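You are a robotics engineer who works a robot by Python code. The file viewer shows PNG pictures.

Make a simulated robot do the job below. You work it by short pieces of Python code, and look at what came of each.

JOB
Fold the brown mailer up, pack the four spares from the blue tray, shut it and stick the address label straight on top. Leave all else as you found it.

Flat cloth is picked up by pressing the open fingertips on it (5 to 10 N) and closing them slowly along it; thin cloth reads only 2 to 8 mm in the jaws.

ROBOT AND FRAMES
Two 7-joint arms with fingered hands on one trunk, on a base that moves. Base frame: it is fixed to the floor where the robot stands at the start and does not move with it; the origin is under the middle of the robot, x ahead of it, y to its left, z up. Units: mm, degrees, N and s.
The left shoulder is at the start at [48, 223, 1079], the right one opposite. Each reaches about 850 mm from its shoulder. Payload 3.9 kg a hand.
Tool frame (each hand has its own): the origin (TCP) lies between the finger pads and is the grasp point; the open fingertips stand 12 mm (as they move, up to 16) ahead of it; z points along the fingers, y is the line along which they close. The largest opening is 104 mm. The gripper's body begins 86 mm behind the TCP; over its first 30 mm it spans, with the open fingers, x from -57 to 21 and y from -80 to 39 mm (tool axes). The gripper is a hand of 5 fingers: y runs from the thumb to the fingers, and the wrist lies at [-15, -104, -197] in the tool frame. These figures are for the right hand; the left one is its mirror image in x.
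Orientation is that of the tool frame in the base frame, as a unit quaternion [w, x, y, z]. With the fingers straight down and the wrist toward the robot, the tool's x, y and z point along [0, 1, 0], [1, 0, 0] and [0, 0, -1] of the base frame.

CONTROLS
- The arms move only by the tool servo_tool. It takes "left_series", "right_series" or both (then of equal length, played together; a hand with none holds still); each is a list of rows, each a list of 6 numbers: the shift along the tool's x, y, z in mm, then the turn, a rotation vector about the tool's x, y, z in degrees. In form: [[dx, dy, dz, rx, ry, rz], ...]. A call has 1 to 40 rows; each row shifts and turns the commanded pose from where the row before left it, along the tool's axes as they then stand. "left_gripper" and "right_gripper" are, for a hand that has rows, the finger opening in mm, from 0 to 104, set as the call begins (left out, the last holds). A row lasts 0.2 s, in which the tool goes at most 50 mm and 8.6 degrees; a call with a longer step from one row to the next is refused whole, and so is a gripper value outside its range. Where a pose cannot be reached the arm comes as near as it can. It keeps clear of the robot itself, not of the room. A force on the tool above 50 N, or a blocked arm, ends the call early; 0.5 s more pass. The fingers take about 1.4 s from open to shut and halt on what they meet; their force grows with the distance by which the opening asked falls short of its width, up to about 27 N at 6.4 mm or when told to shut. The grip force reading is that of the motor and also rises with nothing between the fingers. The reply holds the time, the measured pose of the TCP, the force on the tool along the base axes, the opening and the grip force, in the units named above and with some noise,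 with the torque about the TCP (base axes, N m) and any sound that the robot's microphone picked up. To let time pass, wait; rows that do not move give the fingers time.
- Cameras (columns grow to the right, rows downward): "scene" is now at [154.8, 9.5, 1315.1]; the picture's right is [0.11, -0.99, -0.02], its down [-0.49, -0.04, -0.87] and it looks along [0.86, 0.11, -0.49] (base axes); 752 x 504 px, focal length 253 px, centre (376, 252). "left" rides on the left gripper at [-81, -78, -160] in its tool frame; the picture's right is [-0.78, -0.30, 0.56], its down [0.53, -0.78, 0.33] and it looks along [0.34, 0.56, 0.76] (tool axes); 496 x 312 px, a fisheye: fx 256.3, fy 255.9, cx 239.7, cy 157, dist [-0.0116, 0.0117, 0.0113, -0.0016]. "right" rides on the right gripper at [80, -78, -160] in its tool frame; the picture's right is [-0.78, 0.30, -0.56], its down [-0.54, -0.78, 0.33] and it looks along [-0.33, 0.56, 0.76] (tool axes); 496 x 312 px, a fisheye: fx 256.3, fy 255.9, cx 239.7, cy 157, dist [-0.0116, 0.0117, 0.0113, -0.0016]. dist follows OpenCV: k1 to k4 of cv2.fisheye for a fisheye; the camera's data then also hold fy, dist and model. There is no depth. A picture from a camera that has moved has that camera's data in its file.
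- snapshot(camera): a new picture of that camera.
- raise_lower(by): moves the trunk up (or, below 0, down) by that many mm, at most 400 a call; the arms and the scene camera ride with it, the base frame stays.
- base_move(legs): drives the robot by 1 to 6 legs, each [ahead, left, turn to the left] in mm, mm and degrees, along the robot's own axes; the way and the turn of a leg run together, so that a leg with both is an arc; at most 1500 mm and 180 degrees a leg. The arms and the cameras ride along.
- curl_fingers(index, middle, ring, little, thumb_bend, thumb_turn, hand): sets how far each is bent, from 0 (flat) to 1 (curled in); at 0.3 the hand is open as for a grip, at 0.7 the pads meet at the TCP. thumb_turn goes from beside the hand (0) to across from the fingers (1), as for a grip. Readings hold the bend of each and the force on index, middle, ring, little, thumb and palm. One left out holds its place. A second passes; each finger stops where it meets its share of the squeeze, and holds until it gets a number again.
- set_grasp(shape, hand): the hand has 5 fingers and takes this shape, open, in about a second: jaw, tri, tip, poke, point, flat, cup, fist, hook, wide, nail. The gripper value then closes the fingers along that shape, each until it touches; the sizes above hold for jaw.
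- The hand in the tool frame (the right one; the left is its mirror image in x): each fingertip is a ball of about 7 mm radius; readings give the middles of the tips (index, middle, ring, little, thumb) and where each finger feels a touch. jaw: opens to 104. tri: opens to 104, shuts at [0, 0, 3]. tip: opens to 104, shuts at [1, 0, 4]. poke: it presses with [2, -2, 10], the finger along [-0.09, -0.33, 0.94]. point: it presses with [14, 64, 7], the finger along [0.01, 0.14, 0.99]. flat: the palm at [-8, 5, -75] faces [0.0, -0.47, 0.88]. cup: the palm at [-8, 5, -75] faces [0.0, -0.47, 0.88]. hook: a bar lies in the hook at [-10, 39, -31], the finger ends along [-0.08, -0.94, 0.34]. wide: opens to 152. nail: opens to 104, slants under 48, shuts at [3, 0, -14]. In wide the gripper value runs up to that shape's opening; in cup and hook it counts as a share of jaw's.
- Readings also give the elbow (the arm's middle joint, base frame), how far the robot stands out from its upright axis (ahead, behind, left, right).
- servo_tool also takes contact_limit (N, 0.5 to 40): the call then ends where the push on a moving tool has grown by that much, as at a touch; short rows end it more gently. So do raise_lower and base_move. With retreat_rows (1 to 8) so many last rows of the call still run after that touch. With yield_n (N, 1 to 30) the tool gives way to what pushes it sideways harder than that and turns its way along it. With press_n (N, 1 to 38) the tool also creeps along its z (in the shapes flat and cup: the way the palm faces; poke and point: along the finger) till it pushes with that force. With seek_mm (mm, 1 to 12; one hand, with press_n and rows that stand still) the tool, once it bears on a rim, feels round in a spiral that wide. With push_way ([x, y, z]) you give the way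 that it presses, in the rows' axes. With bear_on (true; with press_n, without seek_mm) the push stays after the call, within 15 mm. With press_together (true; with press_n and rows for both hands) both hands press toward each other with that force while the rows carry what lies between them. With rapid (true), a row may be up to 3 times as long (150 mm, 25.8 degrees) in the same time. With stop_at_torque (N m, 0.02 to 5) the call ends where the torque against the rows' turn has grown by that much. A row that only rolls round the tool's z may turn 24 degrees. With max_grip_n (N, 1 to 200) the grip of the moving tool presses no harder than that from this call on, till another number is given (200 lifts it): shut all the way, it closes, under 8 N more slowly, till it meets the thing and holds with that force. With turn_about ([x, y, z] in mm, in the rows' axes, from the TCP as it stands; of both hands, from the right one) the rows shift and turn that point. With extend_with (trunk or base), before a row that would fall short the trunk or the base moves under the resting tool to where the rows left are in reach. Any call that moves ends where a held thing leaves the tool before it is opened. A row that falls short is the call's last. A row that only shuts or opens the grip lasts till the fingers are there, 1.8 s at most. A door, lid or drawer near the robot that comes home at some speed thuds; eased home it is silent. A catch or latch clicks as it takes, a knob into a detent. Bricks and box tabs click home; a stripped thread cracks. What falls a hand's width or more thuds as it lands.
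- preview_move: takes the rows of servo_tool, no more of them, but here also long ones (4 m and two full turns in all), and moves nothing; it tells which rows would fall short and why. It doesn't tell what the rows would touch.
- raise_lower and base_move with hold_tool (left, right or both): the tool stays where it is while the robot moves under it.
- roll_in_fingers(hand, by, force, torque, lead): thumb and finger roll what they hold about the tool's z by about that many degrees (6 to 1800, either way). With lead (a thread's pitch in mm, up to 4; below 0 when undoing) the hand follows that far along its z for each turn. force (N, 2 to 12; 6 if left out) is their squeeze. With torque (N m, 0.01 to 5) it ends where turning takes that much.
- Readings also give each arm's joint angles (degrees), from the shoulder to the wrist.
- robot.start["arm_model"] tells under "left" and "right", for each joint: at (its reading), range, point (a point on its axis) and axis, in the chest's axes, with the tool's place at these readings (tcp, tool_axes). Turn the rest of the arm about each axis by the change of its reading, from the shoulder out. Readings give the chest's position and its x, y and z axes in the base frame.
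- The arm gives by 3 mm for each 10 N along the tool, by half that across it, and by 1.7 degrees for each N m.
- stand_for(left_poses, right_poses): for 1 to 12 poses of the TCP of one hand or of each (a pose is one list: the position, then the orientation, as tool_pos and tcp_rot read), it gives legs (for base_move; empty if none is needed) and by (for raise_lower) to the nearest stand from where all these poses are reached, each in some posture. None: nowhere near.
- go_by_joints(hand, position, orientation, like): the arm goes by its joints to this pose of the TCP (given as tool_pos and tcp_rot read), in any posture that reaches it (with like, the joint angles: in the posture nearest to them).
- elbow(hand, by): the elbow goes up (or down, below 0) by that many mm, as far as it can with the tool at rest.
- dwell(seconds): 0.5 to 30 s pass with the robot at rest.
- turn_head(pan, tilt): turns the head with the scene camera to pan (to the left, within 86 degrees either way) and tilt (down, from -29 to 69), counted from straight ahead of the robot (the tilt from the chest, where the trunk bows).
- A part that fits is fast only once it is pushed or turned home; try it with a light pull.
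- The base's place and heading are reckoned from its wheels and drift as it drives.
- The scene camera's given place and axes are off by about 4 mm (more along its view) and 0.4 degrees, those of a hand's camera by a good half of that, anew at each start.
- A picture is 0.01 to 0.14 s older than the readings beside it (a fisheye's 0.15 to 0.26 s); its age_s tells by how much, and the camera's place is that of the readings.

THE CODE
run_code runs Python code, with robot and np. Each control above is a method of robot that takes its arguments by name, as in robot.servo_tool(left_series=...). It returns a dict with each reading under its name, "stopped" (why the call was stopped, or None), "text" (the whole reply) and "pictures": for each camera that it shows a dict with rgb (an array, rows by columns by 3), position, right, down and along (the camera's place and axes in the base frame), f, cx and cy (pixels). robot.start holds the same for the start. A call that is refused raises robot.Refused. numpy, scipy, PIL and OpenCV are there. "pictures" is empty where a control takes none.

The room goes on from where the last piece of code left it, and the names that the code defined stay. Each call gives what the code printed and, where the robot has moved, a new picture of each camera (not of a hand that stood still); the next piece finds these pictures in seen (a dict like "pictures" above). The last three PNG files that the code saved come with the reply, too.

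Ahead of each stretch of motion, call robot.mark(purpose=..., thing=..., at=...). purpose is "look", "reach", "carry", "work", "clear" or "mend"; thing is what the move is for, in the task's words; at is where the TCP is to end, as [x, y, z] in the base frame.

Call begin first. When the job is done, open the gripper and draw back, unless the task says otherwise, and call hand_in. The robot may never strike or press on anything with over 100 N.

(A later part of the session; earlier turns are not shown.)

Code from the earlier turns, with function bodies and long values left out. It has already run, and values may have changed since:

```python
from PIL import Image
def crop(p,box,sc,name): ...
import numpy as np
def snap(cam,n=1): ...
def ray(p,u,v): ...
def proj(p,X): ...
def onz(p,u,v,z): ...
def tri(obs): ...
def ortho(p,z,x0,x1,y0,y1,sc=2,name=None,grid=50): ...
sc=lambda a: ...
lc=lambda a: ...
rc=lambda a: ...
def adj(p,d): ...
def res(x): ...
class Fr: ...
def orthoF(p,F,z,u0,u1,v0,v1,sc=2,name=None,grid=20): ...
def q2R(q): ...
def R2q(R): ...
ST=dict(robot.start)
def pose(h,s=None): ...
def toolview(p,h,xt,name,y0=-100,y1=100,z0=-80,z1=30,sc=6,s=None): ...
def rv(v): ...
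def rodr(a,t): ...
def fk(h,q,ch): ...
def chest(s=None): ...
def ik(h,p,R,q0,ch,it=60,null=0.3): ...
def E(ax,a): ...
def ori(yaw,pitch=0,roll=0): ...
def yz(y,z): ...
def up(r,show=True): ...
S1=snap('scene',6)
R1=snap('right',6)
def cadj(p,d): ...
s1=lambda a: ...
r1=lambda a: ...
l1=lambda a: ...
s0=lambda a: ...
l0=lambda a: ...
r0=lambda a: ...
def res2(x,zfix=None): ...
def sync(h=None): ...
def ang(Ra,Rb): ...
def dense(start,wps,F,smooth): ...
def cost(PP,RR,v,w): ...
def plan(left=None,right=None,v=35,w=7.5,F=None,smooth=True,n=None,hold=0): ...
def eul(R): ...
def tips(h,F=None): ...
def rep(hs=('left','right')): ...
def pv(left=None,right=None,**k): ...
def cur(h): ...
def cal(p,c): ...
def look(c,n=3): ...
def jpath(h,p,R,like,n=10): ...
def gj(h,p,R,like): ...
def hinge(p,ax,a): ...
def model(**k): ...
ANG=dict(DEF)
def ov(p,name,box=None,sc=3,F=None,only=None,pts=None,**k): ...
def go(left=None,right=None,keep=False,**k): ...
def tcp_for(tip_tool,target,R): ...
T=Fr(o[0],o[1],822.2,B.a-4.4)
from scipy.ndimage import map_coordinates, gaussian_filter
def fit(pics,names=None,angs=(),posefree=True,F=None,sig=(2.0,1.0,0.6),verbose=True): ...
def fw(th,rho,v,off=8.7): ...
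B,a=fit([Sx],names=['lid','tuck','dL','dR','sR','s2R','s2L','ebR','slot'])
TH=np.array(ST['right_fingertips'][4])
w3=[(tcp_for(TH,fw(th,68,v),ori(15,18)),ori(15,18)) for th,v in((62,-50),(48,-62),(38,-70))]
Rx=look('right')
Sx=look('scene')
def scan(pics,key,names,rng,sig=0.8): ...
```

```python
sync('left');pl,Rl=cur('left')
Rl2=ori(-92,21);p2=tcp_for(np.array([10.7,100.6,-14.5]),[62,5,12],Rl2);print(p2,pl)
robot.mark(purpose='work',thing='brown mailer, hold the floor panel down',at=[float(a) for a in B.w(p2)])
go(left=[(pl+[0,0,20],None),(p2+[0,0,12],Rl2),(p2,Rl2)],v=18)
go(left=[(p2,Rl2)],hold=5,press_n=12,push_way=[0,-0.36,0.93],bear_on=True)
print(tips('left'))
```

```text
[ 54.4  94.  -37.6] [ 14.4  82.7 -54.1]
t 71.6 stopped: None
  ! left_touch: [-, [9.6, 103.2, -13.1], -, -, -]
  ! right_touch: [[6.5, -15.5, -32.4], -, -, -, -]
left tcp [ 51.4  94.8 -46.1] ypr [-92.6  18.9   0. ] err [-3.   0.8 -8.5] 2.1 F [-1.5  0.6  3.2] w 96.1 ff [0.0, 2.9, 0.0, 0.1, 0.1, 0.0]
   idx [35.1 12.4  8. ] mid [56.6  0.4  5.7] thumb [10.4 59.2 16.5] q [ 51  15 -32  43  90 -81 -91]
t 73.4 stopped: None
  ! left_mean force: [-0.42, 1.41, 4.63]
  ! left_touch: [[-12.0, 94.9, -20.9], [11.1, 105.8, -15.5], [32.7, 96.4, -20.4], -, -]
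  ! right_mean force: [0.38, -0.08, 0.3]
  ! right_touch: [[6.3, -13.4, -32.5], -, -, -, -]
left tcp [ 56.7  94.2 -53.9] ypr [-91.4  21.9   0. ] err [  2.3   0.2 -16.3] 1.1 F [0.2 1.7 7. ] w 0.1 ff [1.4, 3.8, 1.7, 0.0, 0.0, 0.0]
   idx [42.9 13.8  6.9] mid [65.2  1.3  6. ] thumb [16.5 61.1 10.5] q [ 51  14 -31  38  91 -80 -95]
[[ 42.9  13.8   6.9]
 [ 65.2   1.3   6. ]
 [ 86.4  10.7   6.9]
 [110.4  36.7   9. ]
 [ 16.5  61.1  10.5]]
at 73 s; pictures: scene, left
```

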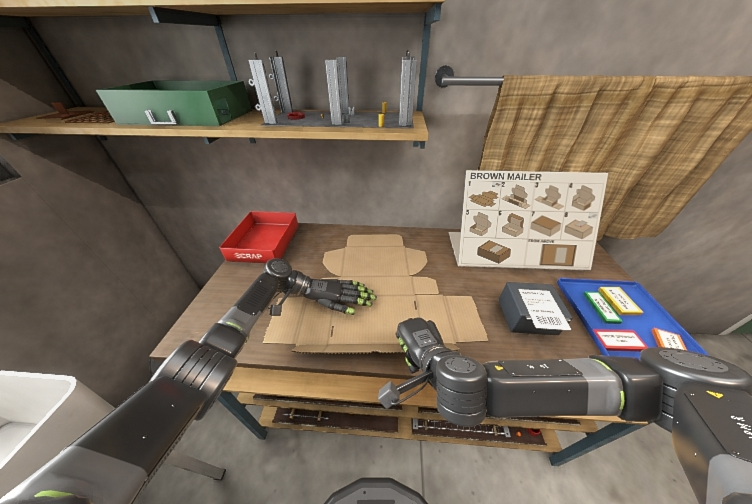

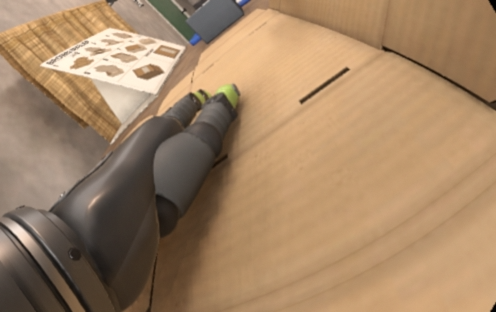

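```python
Sx=look('scene');B,_=fit([Sx],names=['lid','tuck','dL','dR','sR','s2R','s2L','ebR','slot'])
w3=[(tcp_for(TH,fw(th,rho,v),ori(15,pt)),ori(15,pt)) for th,rho,v,pt in((55,70,-62,18),(72,70,-55,18),(90,70,-50,18),(108,70,-50,17),(125,68,-50,15),(140,66,-50,12),(153,65,-50,9),(166,64,-50,6))]
robot.mark(purpose='work',thing='brown mailer, break in the front crease',at=[float(a) for a in B.w(w3[-1][0])])
go(right=w3,v=12,hold=2)
Rx=look('right');Sx=look('scene')
ANG['f']=scan([Rx,Sx],'f',['f','efL'],np.arange(130,180,1.))
ov(Rx,'a.png',only=['f','efL','efR'])
```

```text
fit: T [146.    8.7   0. ] angle 4.61 {}
t 77.1 stopped: None
  ! left_mean force: [5.23, 1.76, 11.89]
  ! left_touch: [[-10.7, 93.8, -18.6], [10.4, 103.0, -15.7], [32.5, 95.6, -18.2], -, -]
  ! right_mean force: [-21.64, -10.6, 36.99]
  ! right_touch: [-, -, -, -, [-3.2, -23.5, -7.4]]
right tcp [  5.7 -41.9  31.2] ypr [15.4  5.9  0.5] err [-9.1  2.7 19.4] 0.7 F [-25.   -7.7  37.6] w 16.1 ff [0.1, 0.0, 0.0, 0.0, 56.7, 0.1]
   idx [-14.1 -42.9  72.7] mid [  0.1 -53.9  77.3] thumb [-23.  -48.6  43.3] q [ 70  31 -87 104  31 -65  67]
f [(155.0, 108), (156.0, 108), (154.0, 107), (157.0, 106)] median 89
at 77 s; pictures: scene, right, a.png
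```

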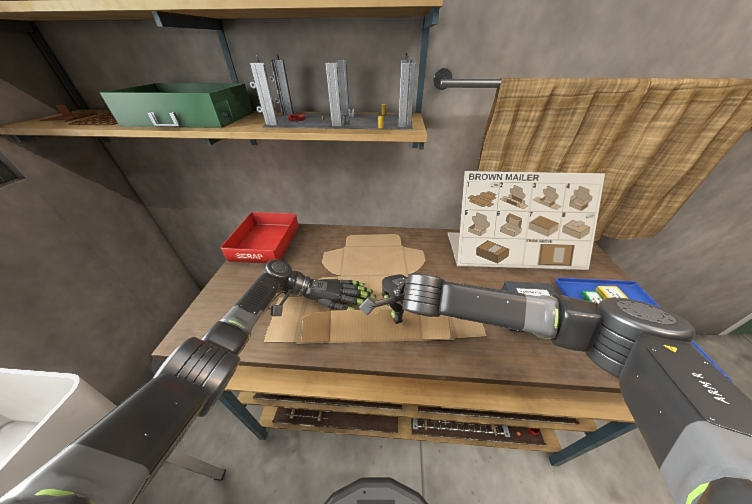

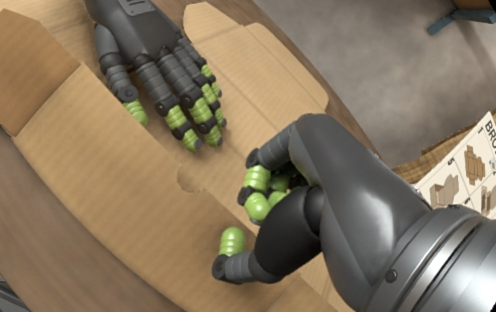

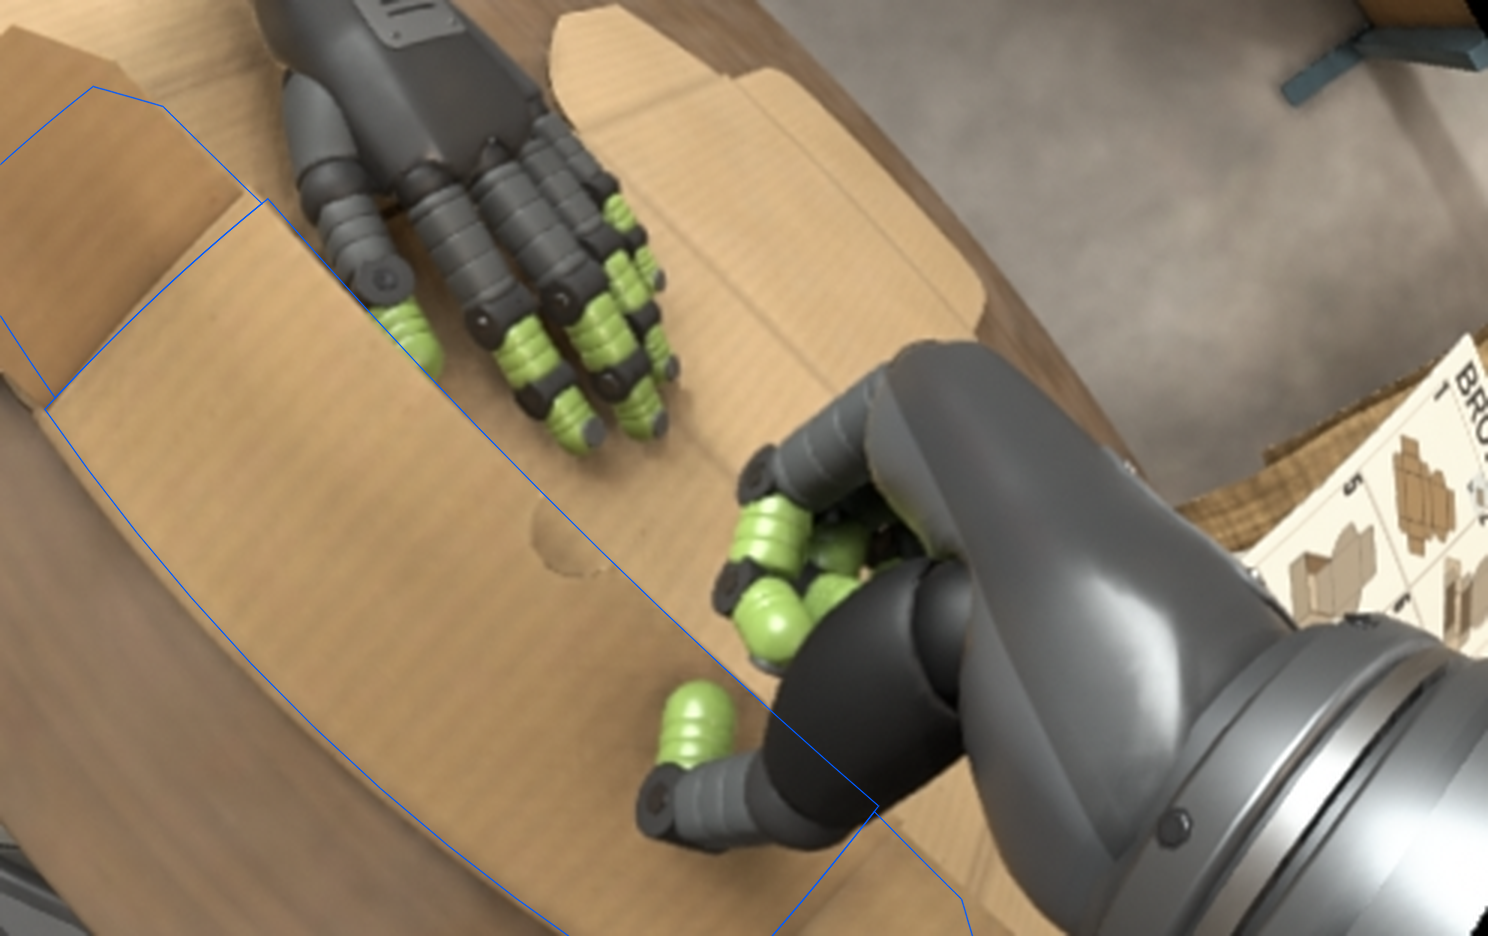

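```python
ov(Sx,'c.png',(240,260,510,380),5,f=148)
Lx=look('left');Image.fromarray(Lx['rgb']).resize((992,624)).save('b.png')
w3=[(tcp_for(TH,fw(th,rho,v),ori(15,pt)),ori(15,pt)) for th,rho,v,pt in((148,65,-50,8),(130,66,-50,12),(110,66,-50,15),(90,66,-55,16),(72,66,-60,16),(60,66,-65,16))]
go(right=w3,v=16,hold=2,keep=True)
Rx=look('right');Sx=look('scene')
ANG['f']=scan([Rx,Sx],'f',['f'],np.arange(40,110,1.))
ov(Rx,'a.png',only=['f','efL','efR'])
```

```text
t 79.7 stopped: None
  ! left_mean force: [0.44, 0.71, 13.0]
  ! left_touch: [[-12.5, 94.9, -19.8], [10.4, 104.2, -14.4], [33.3, 95.1, -18.7], -, -]
  ! right_mean force: [-0.82, 0.72, 6.63]
  ! right_touch: [[6.3, -5.8, -25.6], -, -, -, -]
right tcp [-86.6 -59.7  51.7] ypr [15.2 16.5  0.4] err [-2.3 -0.6  5.4] 0.7 F [-1.4 -0.6  9. ] w 15.9 ff [8.6, 0.0, 0.0, 0.1, 0.0, 0.0]
   idx [-113.4  -62.7   88.6] mid [-100.4  -73.8   95.4] thumb [-117.   -66.8   58.1] q [ 62  40 -90 130   8 -77  81]
f [(68.0, 92), (66.0, 86), (67.0, 80), (69.0, 74)] median 34
at 80 s; pictures: scene, right, c.png, b.png, a.png
```

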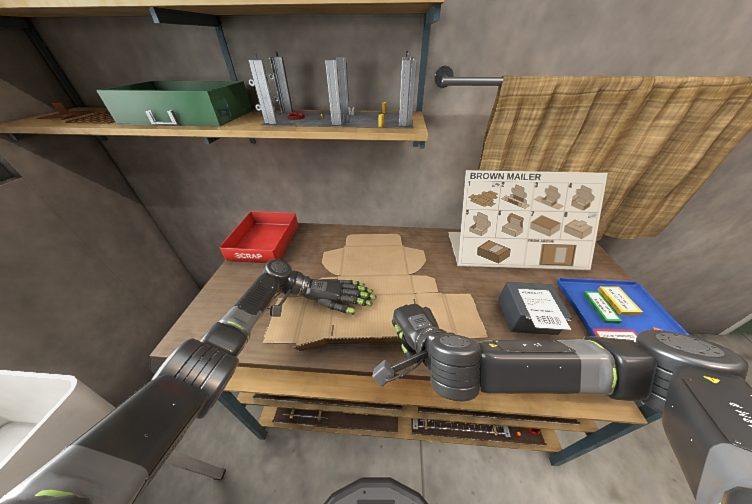

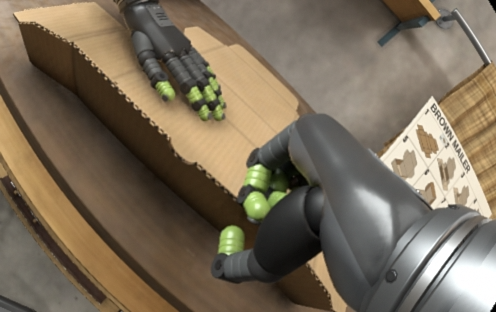

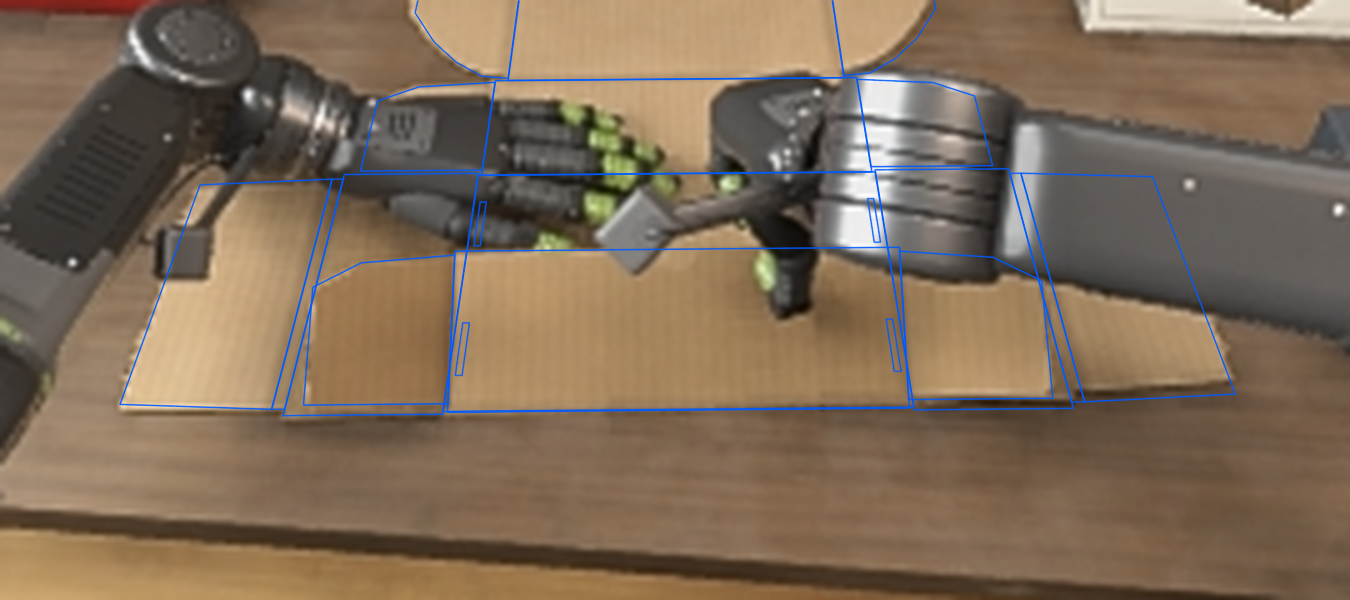

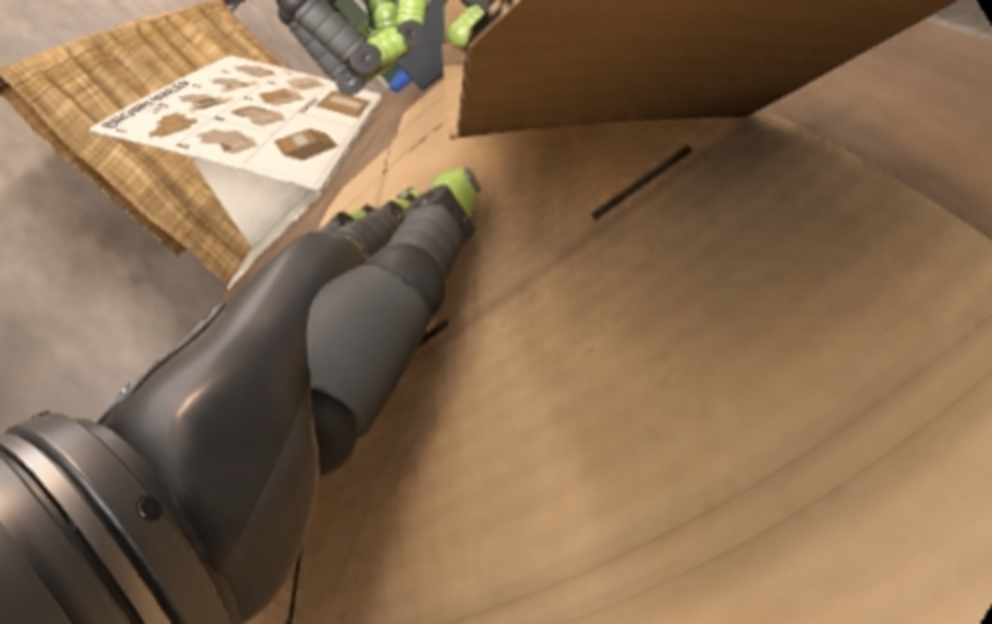

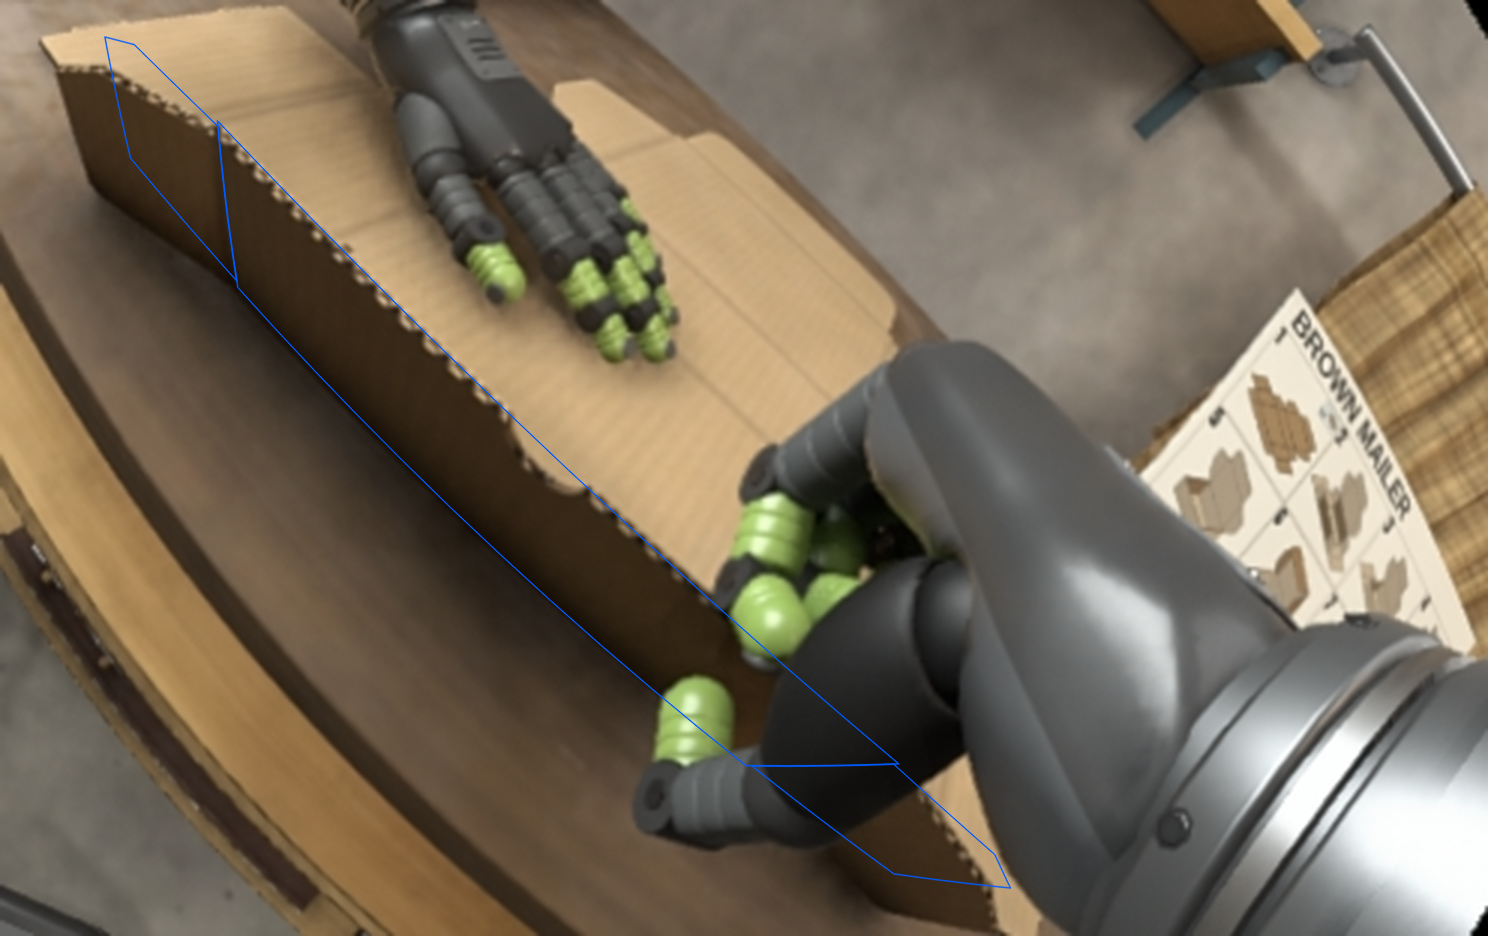

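```python
robot.mark(purpose='reach',thing='brown mailer, front right ear',at=[float(a) for a in B.w([-100,-95,62])])
p,R_=cur('right')
go(right=[(p+[-3,-3,17],None),(p+[-16,-35,19],None)],v=16,hold=2)
Rx=look('right');Sx=look('scene');Lx=look('left')
ANG['f']=scan([Rx,Sx],'f',['f'],np.arange(40,110,1.))
ANG['efL']=scan([Rx,Sx,Lx],'efL',['efL'],np.arange(-50,30,1.))
ANG['efR']=ANG['efL']
ov(Rx,'a.png',only=['f','efL','efR']);ov(Sx,'c.png',(240,260,510,380),5)
```

```text
t 81.4 stopped: None
  ! left_mean force: [0.61, 0.35, 12.55]
  ! left_touch: [[-13.2, 94.4, -19.8], [10.4, 102.7, -14.6], [32.6, 94.8, -19.2], -, -]
  ! right_mean force: [-0.2, 0.06, 0.09]
right tcp [-100.3  -92.8   60.9] ypr [15.1 16.4  0.2] err [-0.   1.4 -4.4] 0.3 F [ 0.2 -0.  -0.6] w 16.3 ff [0.0, 0.0, 0.0, 0.0, 0.0, 0.1]
   idx [-126.7  -96.1   97.9] mid [-114.1 -106.7  104.7] thumb [-130.7  -99.8   67.4] q [ 62  48 -89 135   8 -75  80]
f [(70.0, 102), (71.0, 97), (69.0, 88), (68.0, 79)] median 36
efL [(-15.0, 52), (-14.0, 52), (-16.0, 47), (-13.0, 44)] median 11
at 81 s; pictures: scene, right, left, a.png, c.png
```

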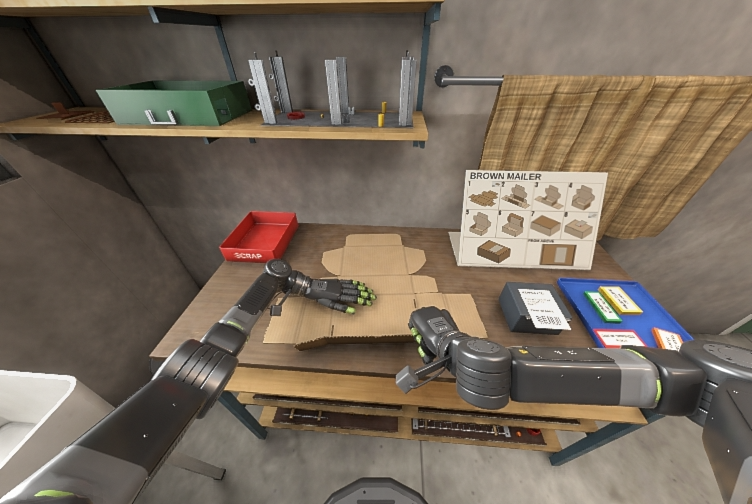

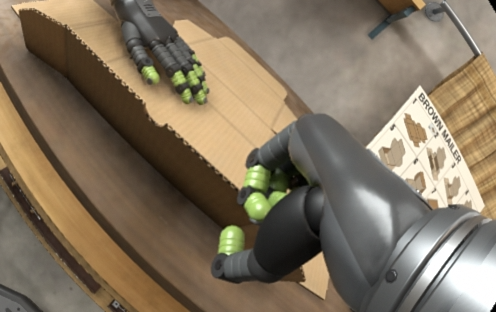

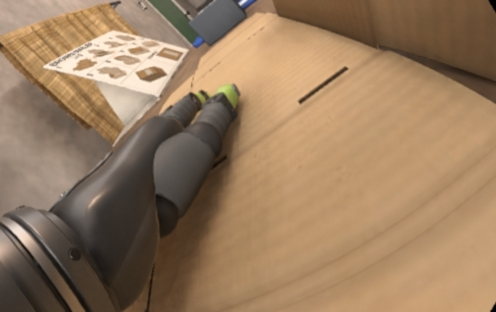

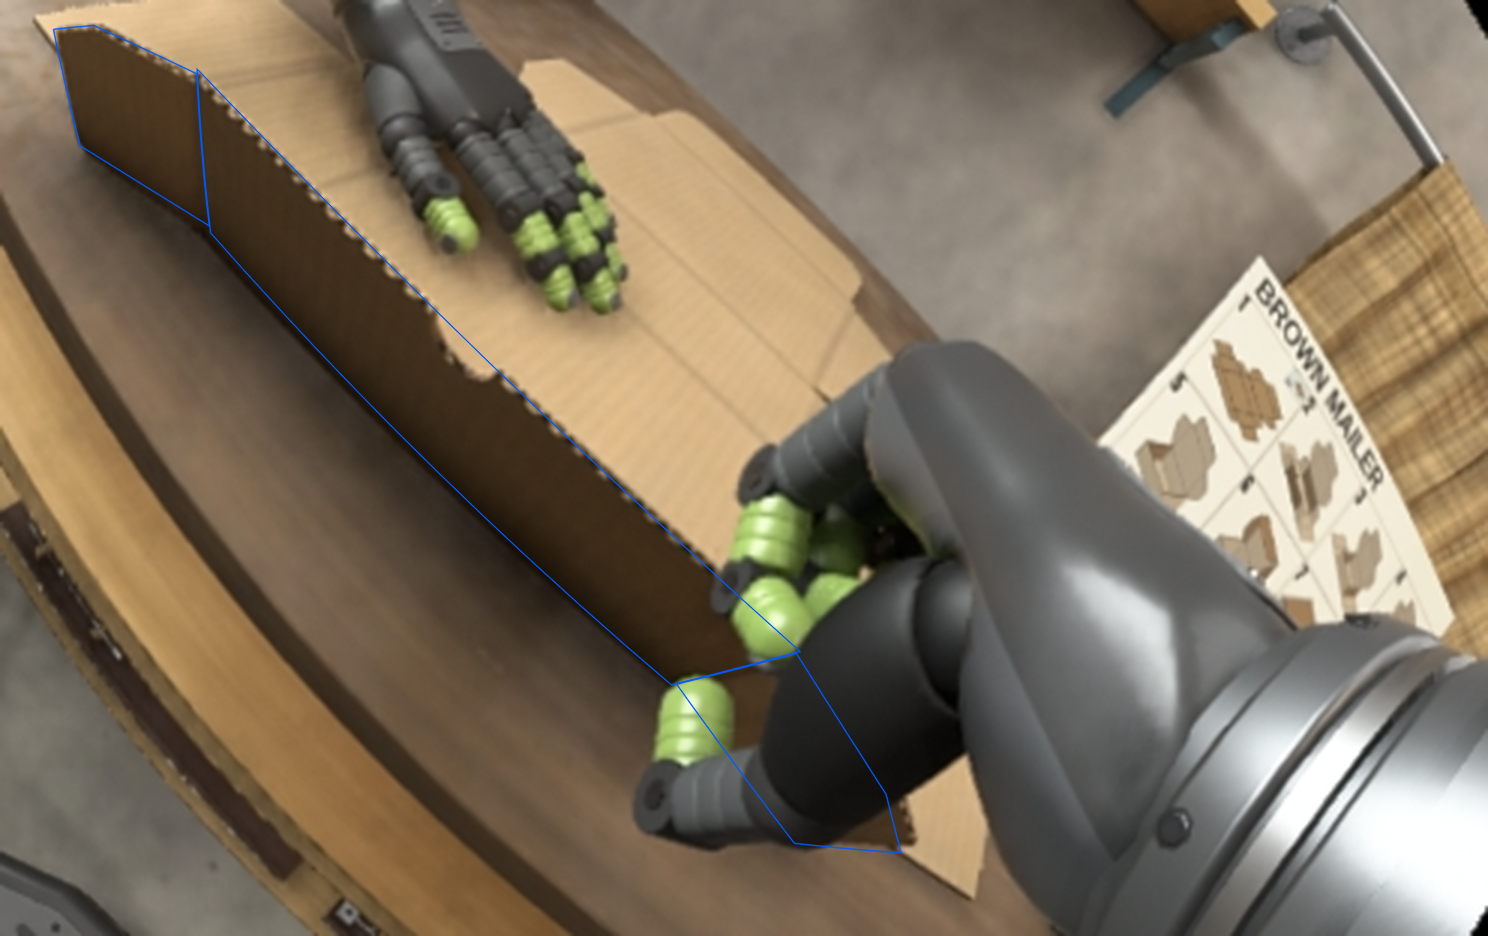

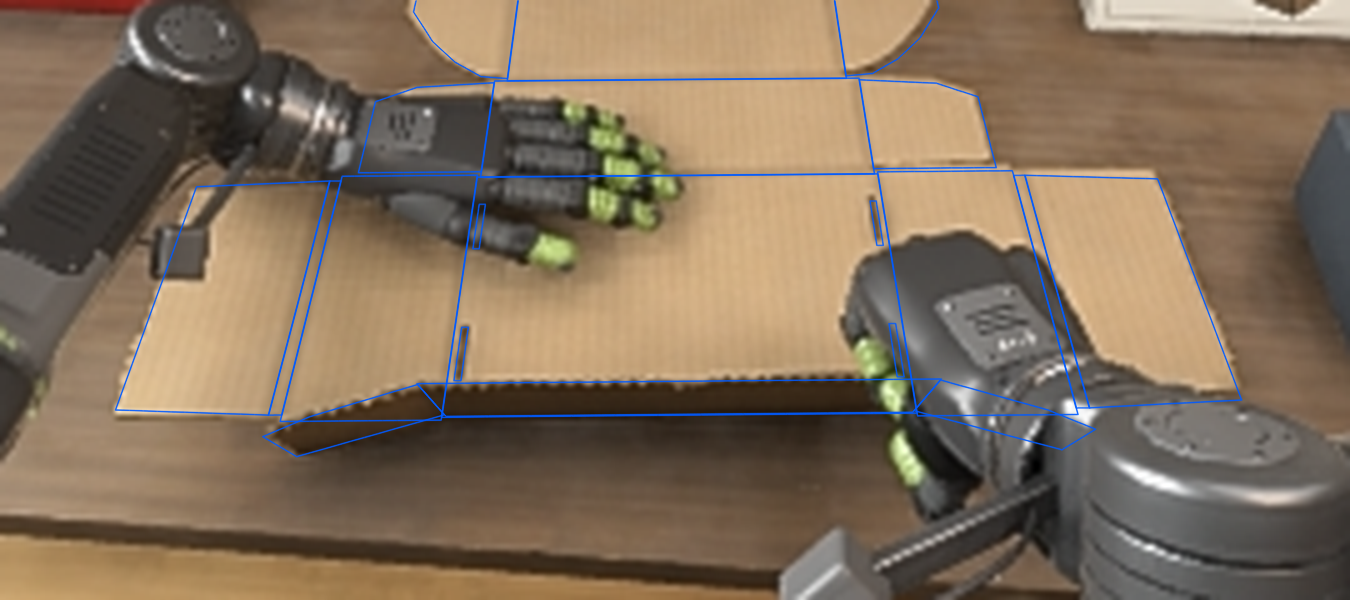

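```python
Sx=look('scene');B,_=fit([Sx],names=['lid','tuck','dL','dR','sR','s2R','s2L','ebR','slot'])
def un(v): v=np.array(v,float);return v/np.linalg.norm(v)
HA=un([0,.76,.65]);HN=un([0,-.65,.76])
def hori(a,n):
    a=un(a);n=un(np.array(n,float)-a*(a@np.array(n,float)));return np.stack([a,n,np.cross(a,n)],1)@np.stack([HA,HN,np.cross(HA,HN)],1).T
SH={'flat':[[11,94,-22],[-11,100.6,-14.5],[-32,95,-20],[-54,74,-34],[43,55,-47]],
    'jaw104':[[6,59,3],[-11,59,4],[-28,60,0],[-43,57,-19],[0,-60,2]],
    'jaw0':[[6,7,4],[-11,7,4],[-27,8,0],[-42,10,-12],[0,-8,3]],
    'tip104':[[0,58,3],[-10,-4,-46],[-25,-7,-55],[-36,-8,-61],[0,-59,2]],
    'hook':[[4.7,-10.4,-36.3],[-10,-4,-46],[-25,-7,-55],[-36,-8,-61],[1,-28,-15]]}
def jaw(w): t=w/104;return (np.array(SH['jaw0'])*(1-t)+np.array(SH['jaw104'])*t).tolist()
MCP=np.array([[8,30,-80],[-11,32,-80],[-29,29,-82],[-46,22,-87]],float)
def caps(h,ft):
    ft=np.array(SH[ft] if isinstance(ft,str) else ft,float);C=[]
    for i in range(4):
        m,t=MCP[i],ft[i];L=(97,100,96,82)[i];d=np.linalg.norm(t-m);b=np.sqrt(max(L*L-d*d,0))*.42;e=un(t-m);nb=np.array([0,e[2],-e[1]])
        j1=m+(t-m)*.42+nb*b;j2=m+(t-m)*.78+nb*b*.7
        if d<62: j1=np.array([m[0],27,-28+(m[2]+80)*2]);j2=np.array([t[0],3,-27+(m[2]+80)*2])
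        n='imrl'[i];C+=[(n+'1',m,j1,10),(n+'2',j1,j2,8.5),(n+'3',j2,t,7.5),('palm',np.array([-15+(m[0]+19)*.5,-35,-120.]),m,15)]
    t=ft[4];b=np.array([3,-28,-98.])
    if t[0]>25: j=b+(t-b)*.45+[8,0,0];k=b+(t-b)*.78+[4,0,0]
    else: j=np.array([t[0],(t[1]-45)/2,-58]);k=np.array([t[0],t[1]-(3 if t[2]>-8 or t[1]<-60 else 24),-22 if t[1]>-65 else t[2]-22])
    C+=[('t1',b,j,18),('t2',j,k,11),('t3',k,t,8),('wrist',np.array([-15,-45,-118.]),np.array([-15,-104,-197.]),36),('wj',np.array([-15,-104,-197.]),np.array([-15,-104,-197.]),55),('cam',np.array([84,-82,-168.]),np.array([84,-82,-168.]),25),('bar',np.array([15,-75,-160.]),np.array([84,-82,-168.]),10)]
    s=np.array([-1 if h=='left' else 1,1,1]);return [(n,a*s,b*s,r) for n,a,b,r in C]
def balls(h,ft,p,R,P=None):
    N=[];X=[];Rr=[]
    C=[(n,R@a+p,R@b+p,r) for n,a,b,r in caps(h,ft)]
    if P is not None: C+=[('fore',P[3],P[5],45),('upper',P[1],P[3],55)]
    for n,a,b,r in C:
        for t in np.linspace(0,1,max(2,int(np.linalg.norm(b-a)/max(r*.7,5))+1)): N.append(n);X.append(a+(b-a)*t);Rr.append(r)
    return N,np.array(X),np.array(Rr)
def dpoly(X,P):
    n=un(np.cross(P[1]-P[0],P[2]-P[1]));d=(X-P[0])@n;ins=np.ones(len(X),bool);best=np.full(len(X),1e9)
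    for i in range(len(P)):
        a,b=P[i],P[(i+1)%len(P)];e=b-a;ins&=(np.cross(e,X-a)@n)>=0
        t=np.clip((X-a)@e/(e@e),0,1);best=np.minimum(best,np.linalg.norm(X-a-t[:,None]*e,axis=1))
    return np.where(ins,np.abs(d),best)
OB={'disp':([128,-462,-2],[265,-343,74]),'label':([95,-445,70],[130,-358,78]),'bin':([335,335,-2],[560,540,70]),'card':([365,-700,-2],[520,-230,270]),'tray':([20,-790,-2],[380,-530,18]),'table':([0,-900,-40],[580,520,-2.3])}
def dbox(X,lo,hi): return np.linalg.norm(np.maximum(np.maximum(np.array(lo)-X,X-np.array(hi)),0),axis=1)
def check(h,ft,p,R,M=None,F=None,q0=None,lim=6,other=None,ch=None):
    F=F or B;pw,Rw=F.w(p),F.R@R
    q,ep,er,P=ik(h,pw,Rw,ST[h+'_joint angles'] if q0 is None else q0,ch or chest(),it=45,null=0.15)
    N,X,r=balls(h,ft,pw,Rw,P);out=[]
    for n,Pp in (M or {}).items():
        if n.startswith('slot'):continue
        d=dpoly(F.l(X),Pp)-r-1;i=d.argmin()
        if d[i]<lim: out.append('%s/%s %.0f'%(N[i],n,d[i]))
    for n,(lo,hi) in OB.items():
        d=dbox(T.l(X),lo,hi)-r;i=d.argmin()
        if d[i]<lim+6: out.append('%s/%s %.0f'%(N[i],n,d[i]))
    if other is not None:
        d=np.linalg.norm(X[:,None]-other[1][None],axis=2)-r[:,None]-other[2][None];i,j=np.unravel_index(d.argmin(),d.shape)
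        if d[i,j]<20: out.append('%s/other.%s %.0f'%(N[i],other[0][j],d[i,j]))
    print('  ',np.round(p).astype(int),'q',np.round(q).astype(int),'miss %.0f/%.0f'%(ep,er) if ep>2 or er>1 else '',out)
    return q,(N,X,r)
Sc=cal(S1,'scene')
print('disp',[T.l(onz(Sc,505+a/6,225+b/6,820)) for a,b in((175,447),(503,466),(78,235))])
print('disp top',tri([(Sc,505+262/6,225+326/6),(cal(R1,'right'),180+210/6,130+420/6)]))
print('bin',[T.l(onz(Sc,a,b,820)) for a,b in((262,224),(205,221))],'card',[T.l(onz(Sc,465+a/7,100+b/7,820)) for a,b in((30,888),)],'tray',[T.l(onz(Sc,505+a/6,225+b/6,830)) for a,b in((975,775),(500,90),(1040,112))])
B2=Fr(*T.w([56,10,0]),T.a)
def bw(th,rho,v,off=9):
    t=np.radians(th);return np.array([76+rho*np.cos(t)+off*np.sin(t),v,-1+rho*np.sin(t)-off*np.cos(t)])
def lidpose(th,rho,v,dl,tilt,side=1):
    t=np.radians(th);rad=np.array([np.cos(t),0,np.sin(t)]);nin=np.array([-np.sin(t),0,np.cos(t)])
    a=np.cos(np.radians(tilt))*(np.array([0,-side,0])*np.cos(np.radians(dl))+rad*np.sin(np.radians(dl)))-nin*np.sin(np.radians(tilt))
    R=hori(a,nin);return tcp_for(np.array(SH['flat'][1])*[-side,1,1],bw(th,rho,v*side),R),R
q=[60,25,-35,55,88,-90,90]
for th,rho,v,dl,tilt in((11,150,140,25,22),(25,148,138,22,15),(45,145,135,14,10),(70,140,135,4,6),(90,138,135,-4,4),(110,135,135,-6,2),(132,135,135,-6,0)):
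    p,R_=lidpose(th,rho,v,dl,tilt);q,_=check('left','flat',p,R_,model(b=th,f=70,efL=-15,efR=-15),B2,q)
```

```text
fit: T [149.5   8.8   0. ] angle 5.49 {}
disp [array([ 126.7, -342.1,   -2.2]), array([ 126.6, -457. ,   -2.2]), array([ 230.2, -339.7,   -2.2])]
disp top (array([ 688.9, -274.1,  890.9]), [0.11606621456112581, 0.1160662145610449])
bin [array([339.6, 355.6,  -2.2]), array([341.7, 530.4,  -2.2])] card [array([ 367.3, -245.9,   -2.2])] tray [array([  15.8, -533.8,    7.8]), array([ 321.5, -546.1,    7.8]), array([ 322.9, -772.4,    7.8])]
   [203 175 112] q [ 42  20 -10  47 107 -74  78]  ['l3/dL -3', 'r2/table 7']
   [169 184 133] q [ 43  17  -1  41 111 -86  59]  ['l3/dL -3']
   [122 189 155] q [  49   17   -2   31  113 -102   37]  ['r3/dL 1']
   [ 57 194 162] q [  47   23  -11   42  119 -109   18]  ['r3/dL 1']
   [  4 196 152] q [  40   32  -18   61  123 -104    5]  ['r3/dL 1']
   [-42 198 119] q [ 31  39 -19  75 124 -98 -14]  ['t3/dL 0']
   [-76 201  68] q [ 21  43 -16  83 122 -93 -38]  ['t3/dL 1']
at 81 s; pictures: none, as the robot has not moved
```

```python
LM=np.array(SH['flat'][1])*[-1,1,1]
def lp(tip,a,n): R=hori(a,n);return (tcp_for(LM,tip,R),R)
sync();pl,Rl=cur('left')
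wl=[(pl+[0,8,30],None),lp([60,70,75],[0.05,-1,-.35],[-.7,0,-.7]),lp([70,150,105],[.2,-1,-.3],[-1,0,0]),lp([95,215,100],[.35,-1,-.35],[-.7,0,.7]),lp([115,245,70],[.45,-1,-.42],[0,0,1])]
wr=[(cur('right')[0]+[0,25,35],None),([-112,30,102],ori(0,12))]
def chk(h,ft,wp,M=None,F=None,step=3,**k):
    pl=plan(**{h:wp},F=F);q=ST[h+'_joint angles'];F=F or B
    ps=pl[h][1]
    for i,(p,R) in enumerate(ps):
        if i%step==step-1 or i==len(ps)-1: q,_=check(h,ft,F.l(p),F.R.T@R,M if M is not None else model(**ANG),F,q,**k)
chk('left','flat',wl);pv(left=wl,right=wr,w=8.3);
```

```text
[ 40 112   5] q [ 52  19 -32  46  96 -85 -73]  []
   [  4 133  37] q [ 50  25 -33  56 102 -87 -47]  []
   [-11 157  74] q [ 49  30 -33  58 109 -89 -26]  []
   [-17 183 114] q [ 47  35 -29  61 115 -90  -5]  []
   [-14 207 144] q [ 43  38 -24  63 119 -89  16]  []
   [ 12 227 170] q [ 43  38 -19  61 120 -88  37]  []
   [ 41 247 177] q [ 41  37 -15  60 118 -86  57]  []
   [ 74 265 175] q [ 40  35 -10  58 116 -82  77]  []
   [111 282 165] q [ 40  34  -8  57 112 -78  98]  []
[24, 24] every row is in reach
left fingertips at the last pose, as now bent (base frame): [[745.0, 357.0, 890.0], [732.0, 337.0, 883.0], [709.0, 330.0, 889.0], [678.0, 334.0, 902.0], [745.0, 405.0, 916.0]]
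right fingertips at the last pose, as now bent (base frame): [[532.0, 79.0, 963.0], [545.0, 68.0, 969.0], [544.0, 52.0, 976.0], [543.0, 41.0, 983.0], [526.0, 75.0, 933.0]]
at 81 s; pictures: scene
```

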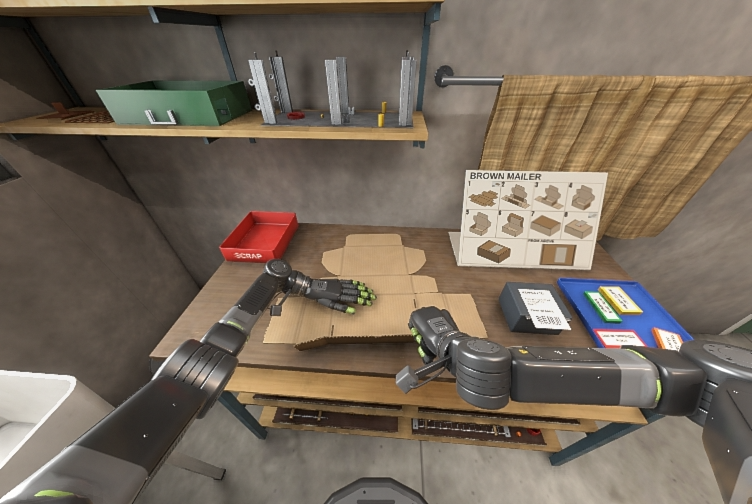

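```python
robot.mark(purpose='reach',thing='brown mailer, front wall and under the lid',at=[float(a) for a in B.w([-97,30,55])])
r=go(left=wl,right=wr,w=8.3)
if not r['stopped']:
    up(robot.set_grasp(shape='jaw',hand='right'),False)
    Sx=look('scene');B,_=fit([Sx],names=['lid','tuck','dL','dR','s2R','s2L','ebR','ebL','slot'])
    Rx=look('right');ANG['f']=scan([Rx,Sx],'f',['f'],np.arange(40,110,1.))
    ov(Rx,'a.png')
```

```text
t 87.5 stopped: None
left tcp [110.8 276.2 166.1] ypr [ 113.8 -116.1   -0.7] err [ 0.3 -5.4  0.8] 2.5 F [0.  0.2 0.1] w 95.7 ff [0.1, 0.0, 0.0, 0.0, 0.1, 0.1]
   idx [130.9 263.3  69.5] mid [114.5 246.3  61.8] thumb [140.5 308.8  95.9] q [ 42  40 -20  59 120 -72  97]
right tcp [-110.9   29.5  101.9] ypr [ 0.1 11.9  0. ] err [ 1.1 -0.5 -0.1] 0.1 F [0.6 0.4 0.1] w 16.3 ff [0.0, 0.0, 0.0, 0.0, 0.0, 0.1]
   idx [-134.2   33.3  140.8] mid [-124.3   19.8  146.9] thumb [-141.5   30.7  110.8] q [  67   14  -85  124   18 -109   90]
fit: T [148.2  10.1   0. ] angle 5.46 {}
f [(69.0, 92), (68.0, 90), (67.0, 87), (58.0, 86)] median 56
at 89 s; pictures: scene, right, left, a.png
```

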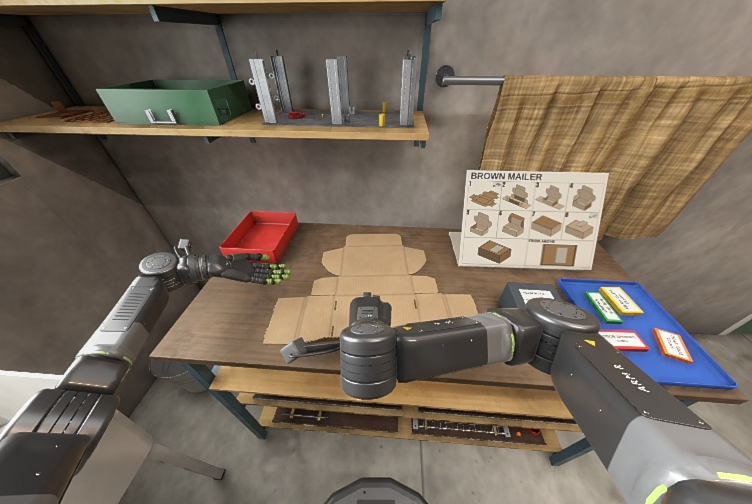

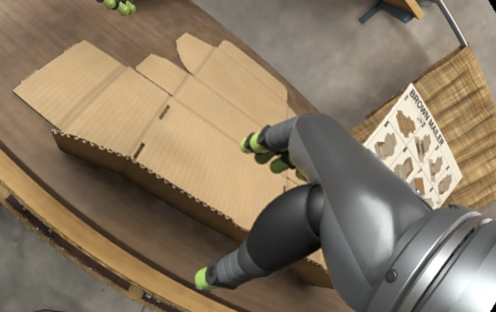

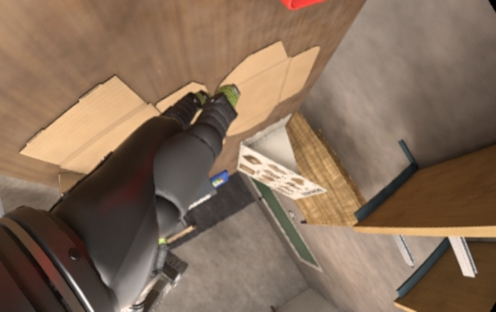

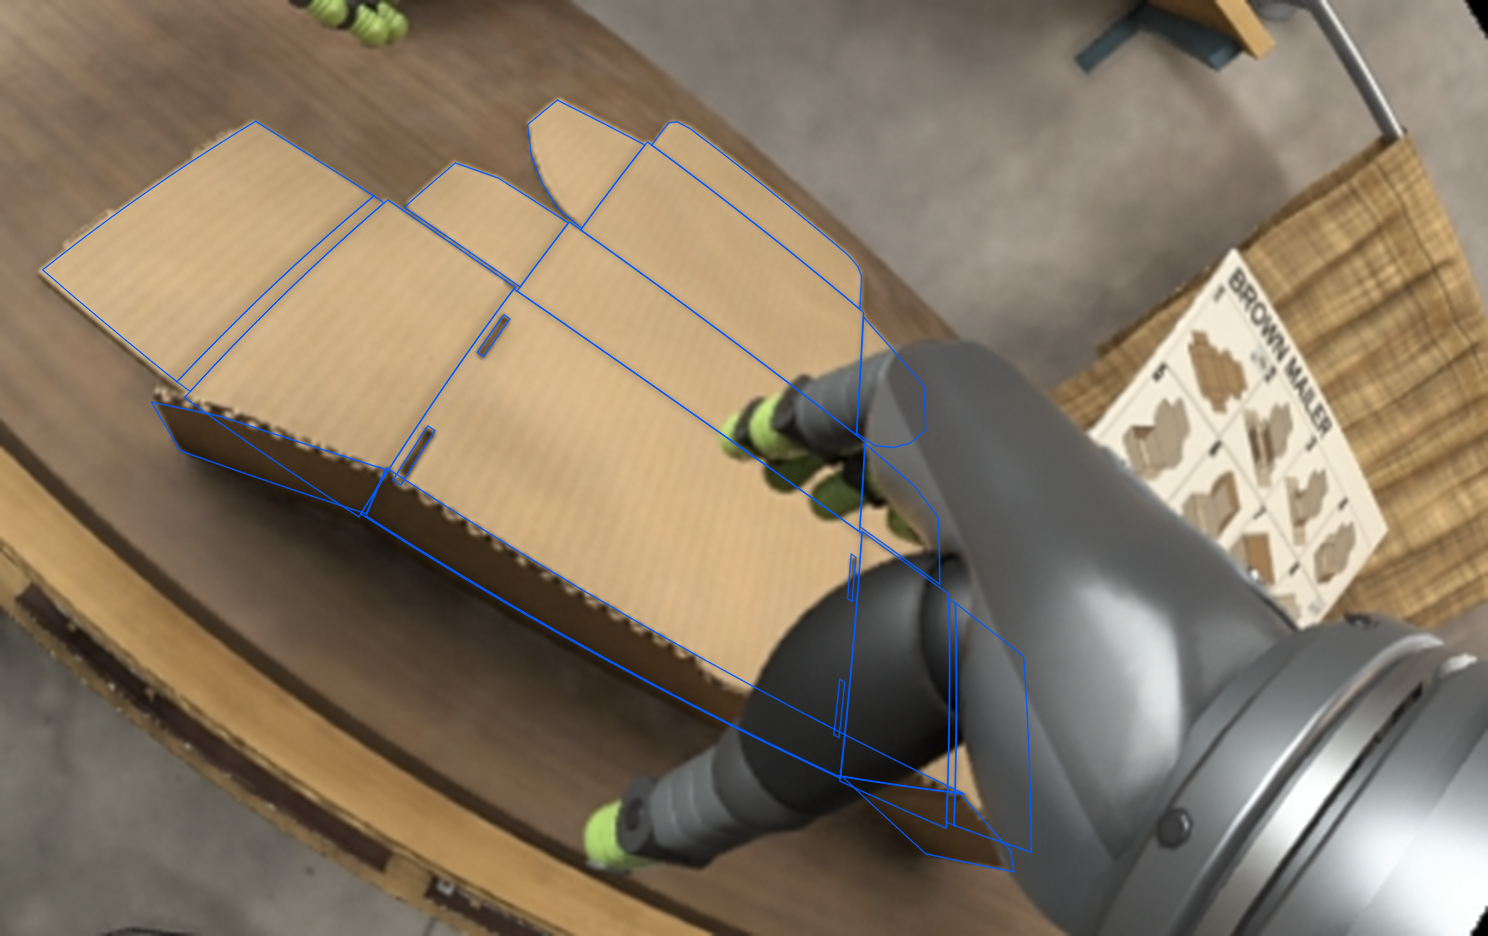

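```python
sync()
pg=fw(69,54,0,0);Rg=ori(0,15)
def inB(F,p,R): return (B.l(F.w(p)),B.R.T@F.R@R)
for pt,h_ in((0,164),(8,164),(8,140),(-8,164)):
    wr=[(pg,Rg),inB(T,[30,5,h_-40],ori(2,(15+pt)/2)),inB(T,[-8,10,h_],ori(0,pt))]
    print(pt,h_);chk('right',jaw(4),wr,M={},step=9);pv(right=wr)
```

```text
0 164
   [-155   15  164] q [ 100   14  -94  128   61 -101  116]  []
[6] every row is in reach
right fingertips at the last pose, as now bent (base frame): [[568.0, 70.0, 982.0], [574.0, 53.0, 982.0], [576.0, 36.0, 985.0], [572.0, 21.0, 1004.0], [454.0, 50.0, 984.0]]
8 164
   [-155   15  164] q [ 103   10 -100  131   56 -103  124]  []
[6] every row is in reach
right fingertips at the last pose, as now bent (base frame): [[568.0, 70.0, 990.0], [574.0, 53.0, 990.0], [575.0, 36.0, 993.0], [569.0, 21.0, 1011.0], [455.0, 51.0, 976.0]]
8 140
   [-155   15  140] q [  97   10 -101  131   50 -105  123]  []
[5] every row is in reach
right fingertips at the last pose, as now bent (base frame): [[568.0, 69.0, 966.0], [574.0, 53.0, 966.0], [575.0, 36.0, 969.0], [569.0, 20.0, 987.0], [455.0, 50.0, 952.0]]
-8 164
   [-155   15  164] q [ 97  16 -90 123  67 -99 110]  []
[6] every row is in reach
right fingertips at the last pose, as now bent (base frame): [[567.0, 69.0, 974.0], [573.0, 53.0, 974.0], [575.0, 36.0, 977.0], [574.0, 21.0, 996.0], [455.0, 51.0, 992.0]]
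at 89 s; pictures: scene
```

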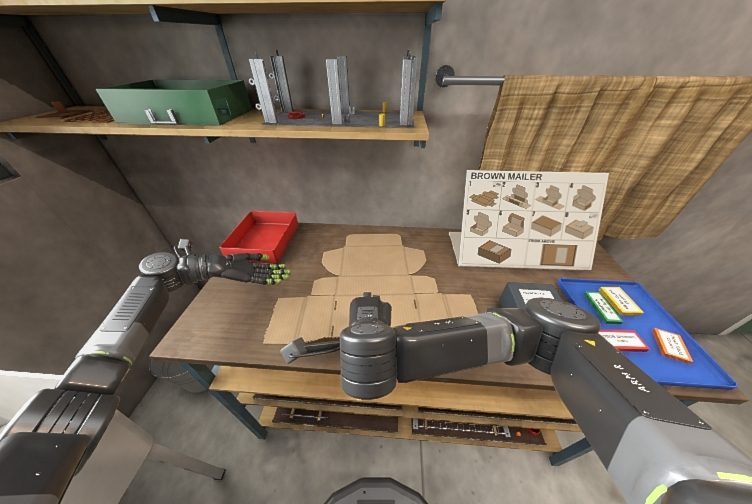

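```python
go(right=[(pg+[-6,8,22],ori(0,14)),(pg,Rg)],v=14,rg=34,quiet=True)
go(right=[(pg,Rg)],rg=0,max_grip_n=12,hold=2)
print(ST['right_fingertips'],ST['right_finger_force'])
```

```text
t 91.4 stopped: None
  ! left_mean force: [-0.16, 0.32, 0.18]
  ! right_mean force: [-0.03, -0.05, 0.31]
right tcp [-94.3   1.8  48.7] ypr [-0.4 15.2  0.1] err [ 1.1  1.8 -0.7] 0.4 F [-0.1 -0.1  0.4] w 4.7 ff [0.4, 0.0, 0.2, 0.0, 0.0, 0.0]
   idx [-86.5   7.8  46.1] mid [-85.   -9.2  47.1] thumb [-106.     1.2   42.7] q [  62   20  -91  122    8 -101   92]
[[6.1, 6.8, 4.6], [-10.9, 8.6, 4.0], [-27.8, 7.1, 0.2], [-42.4, 11.5, -11.8], [-0.7, -12.9, 2.7]] 0.1
at 91 s; pictures: scene, right
```

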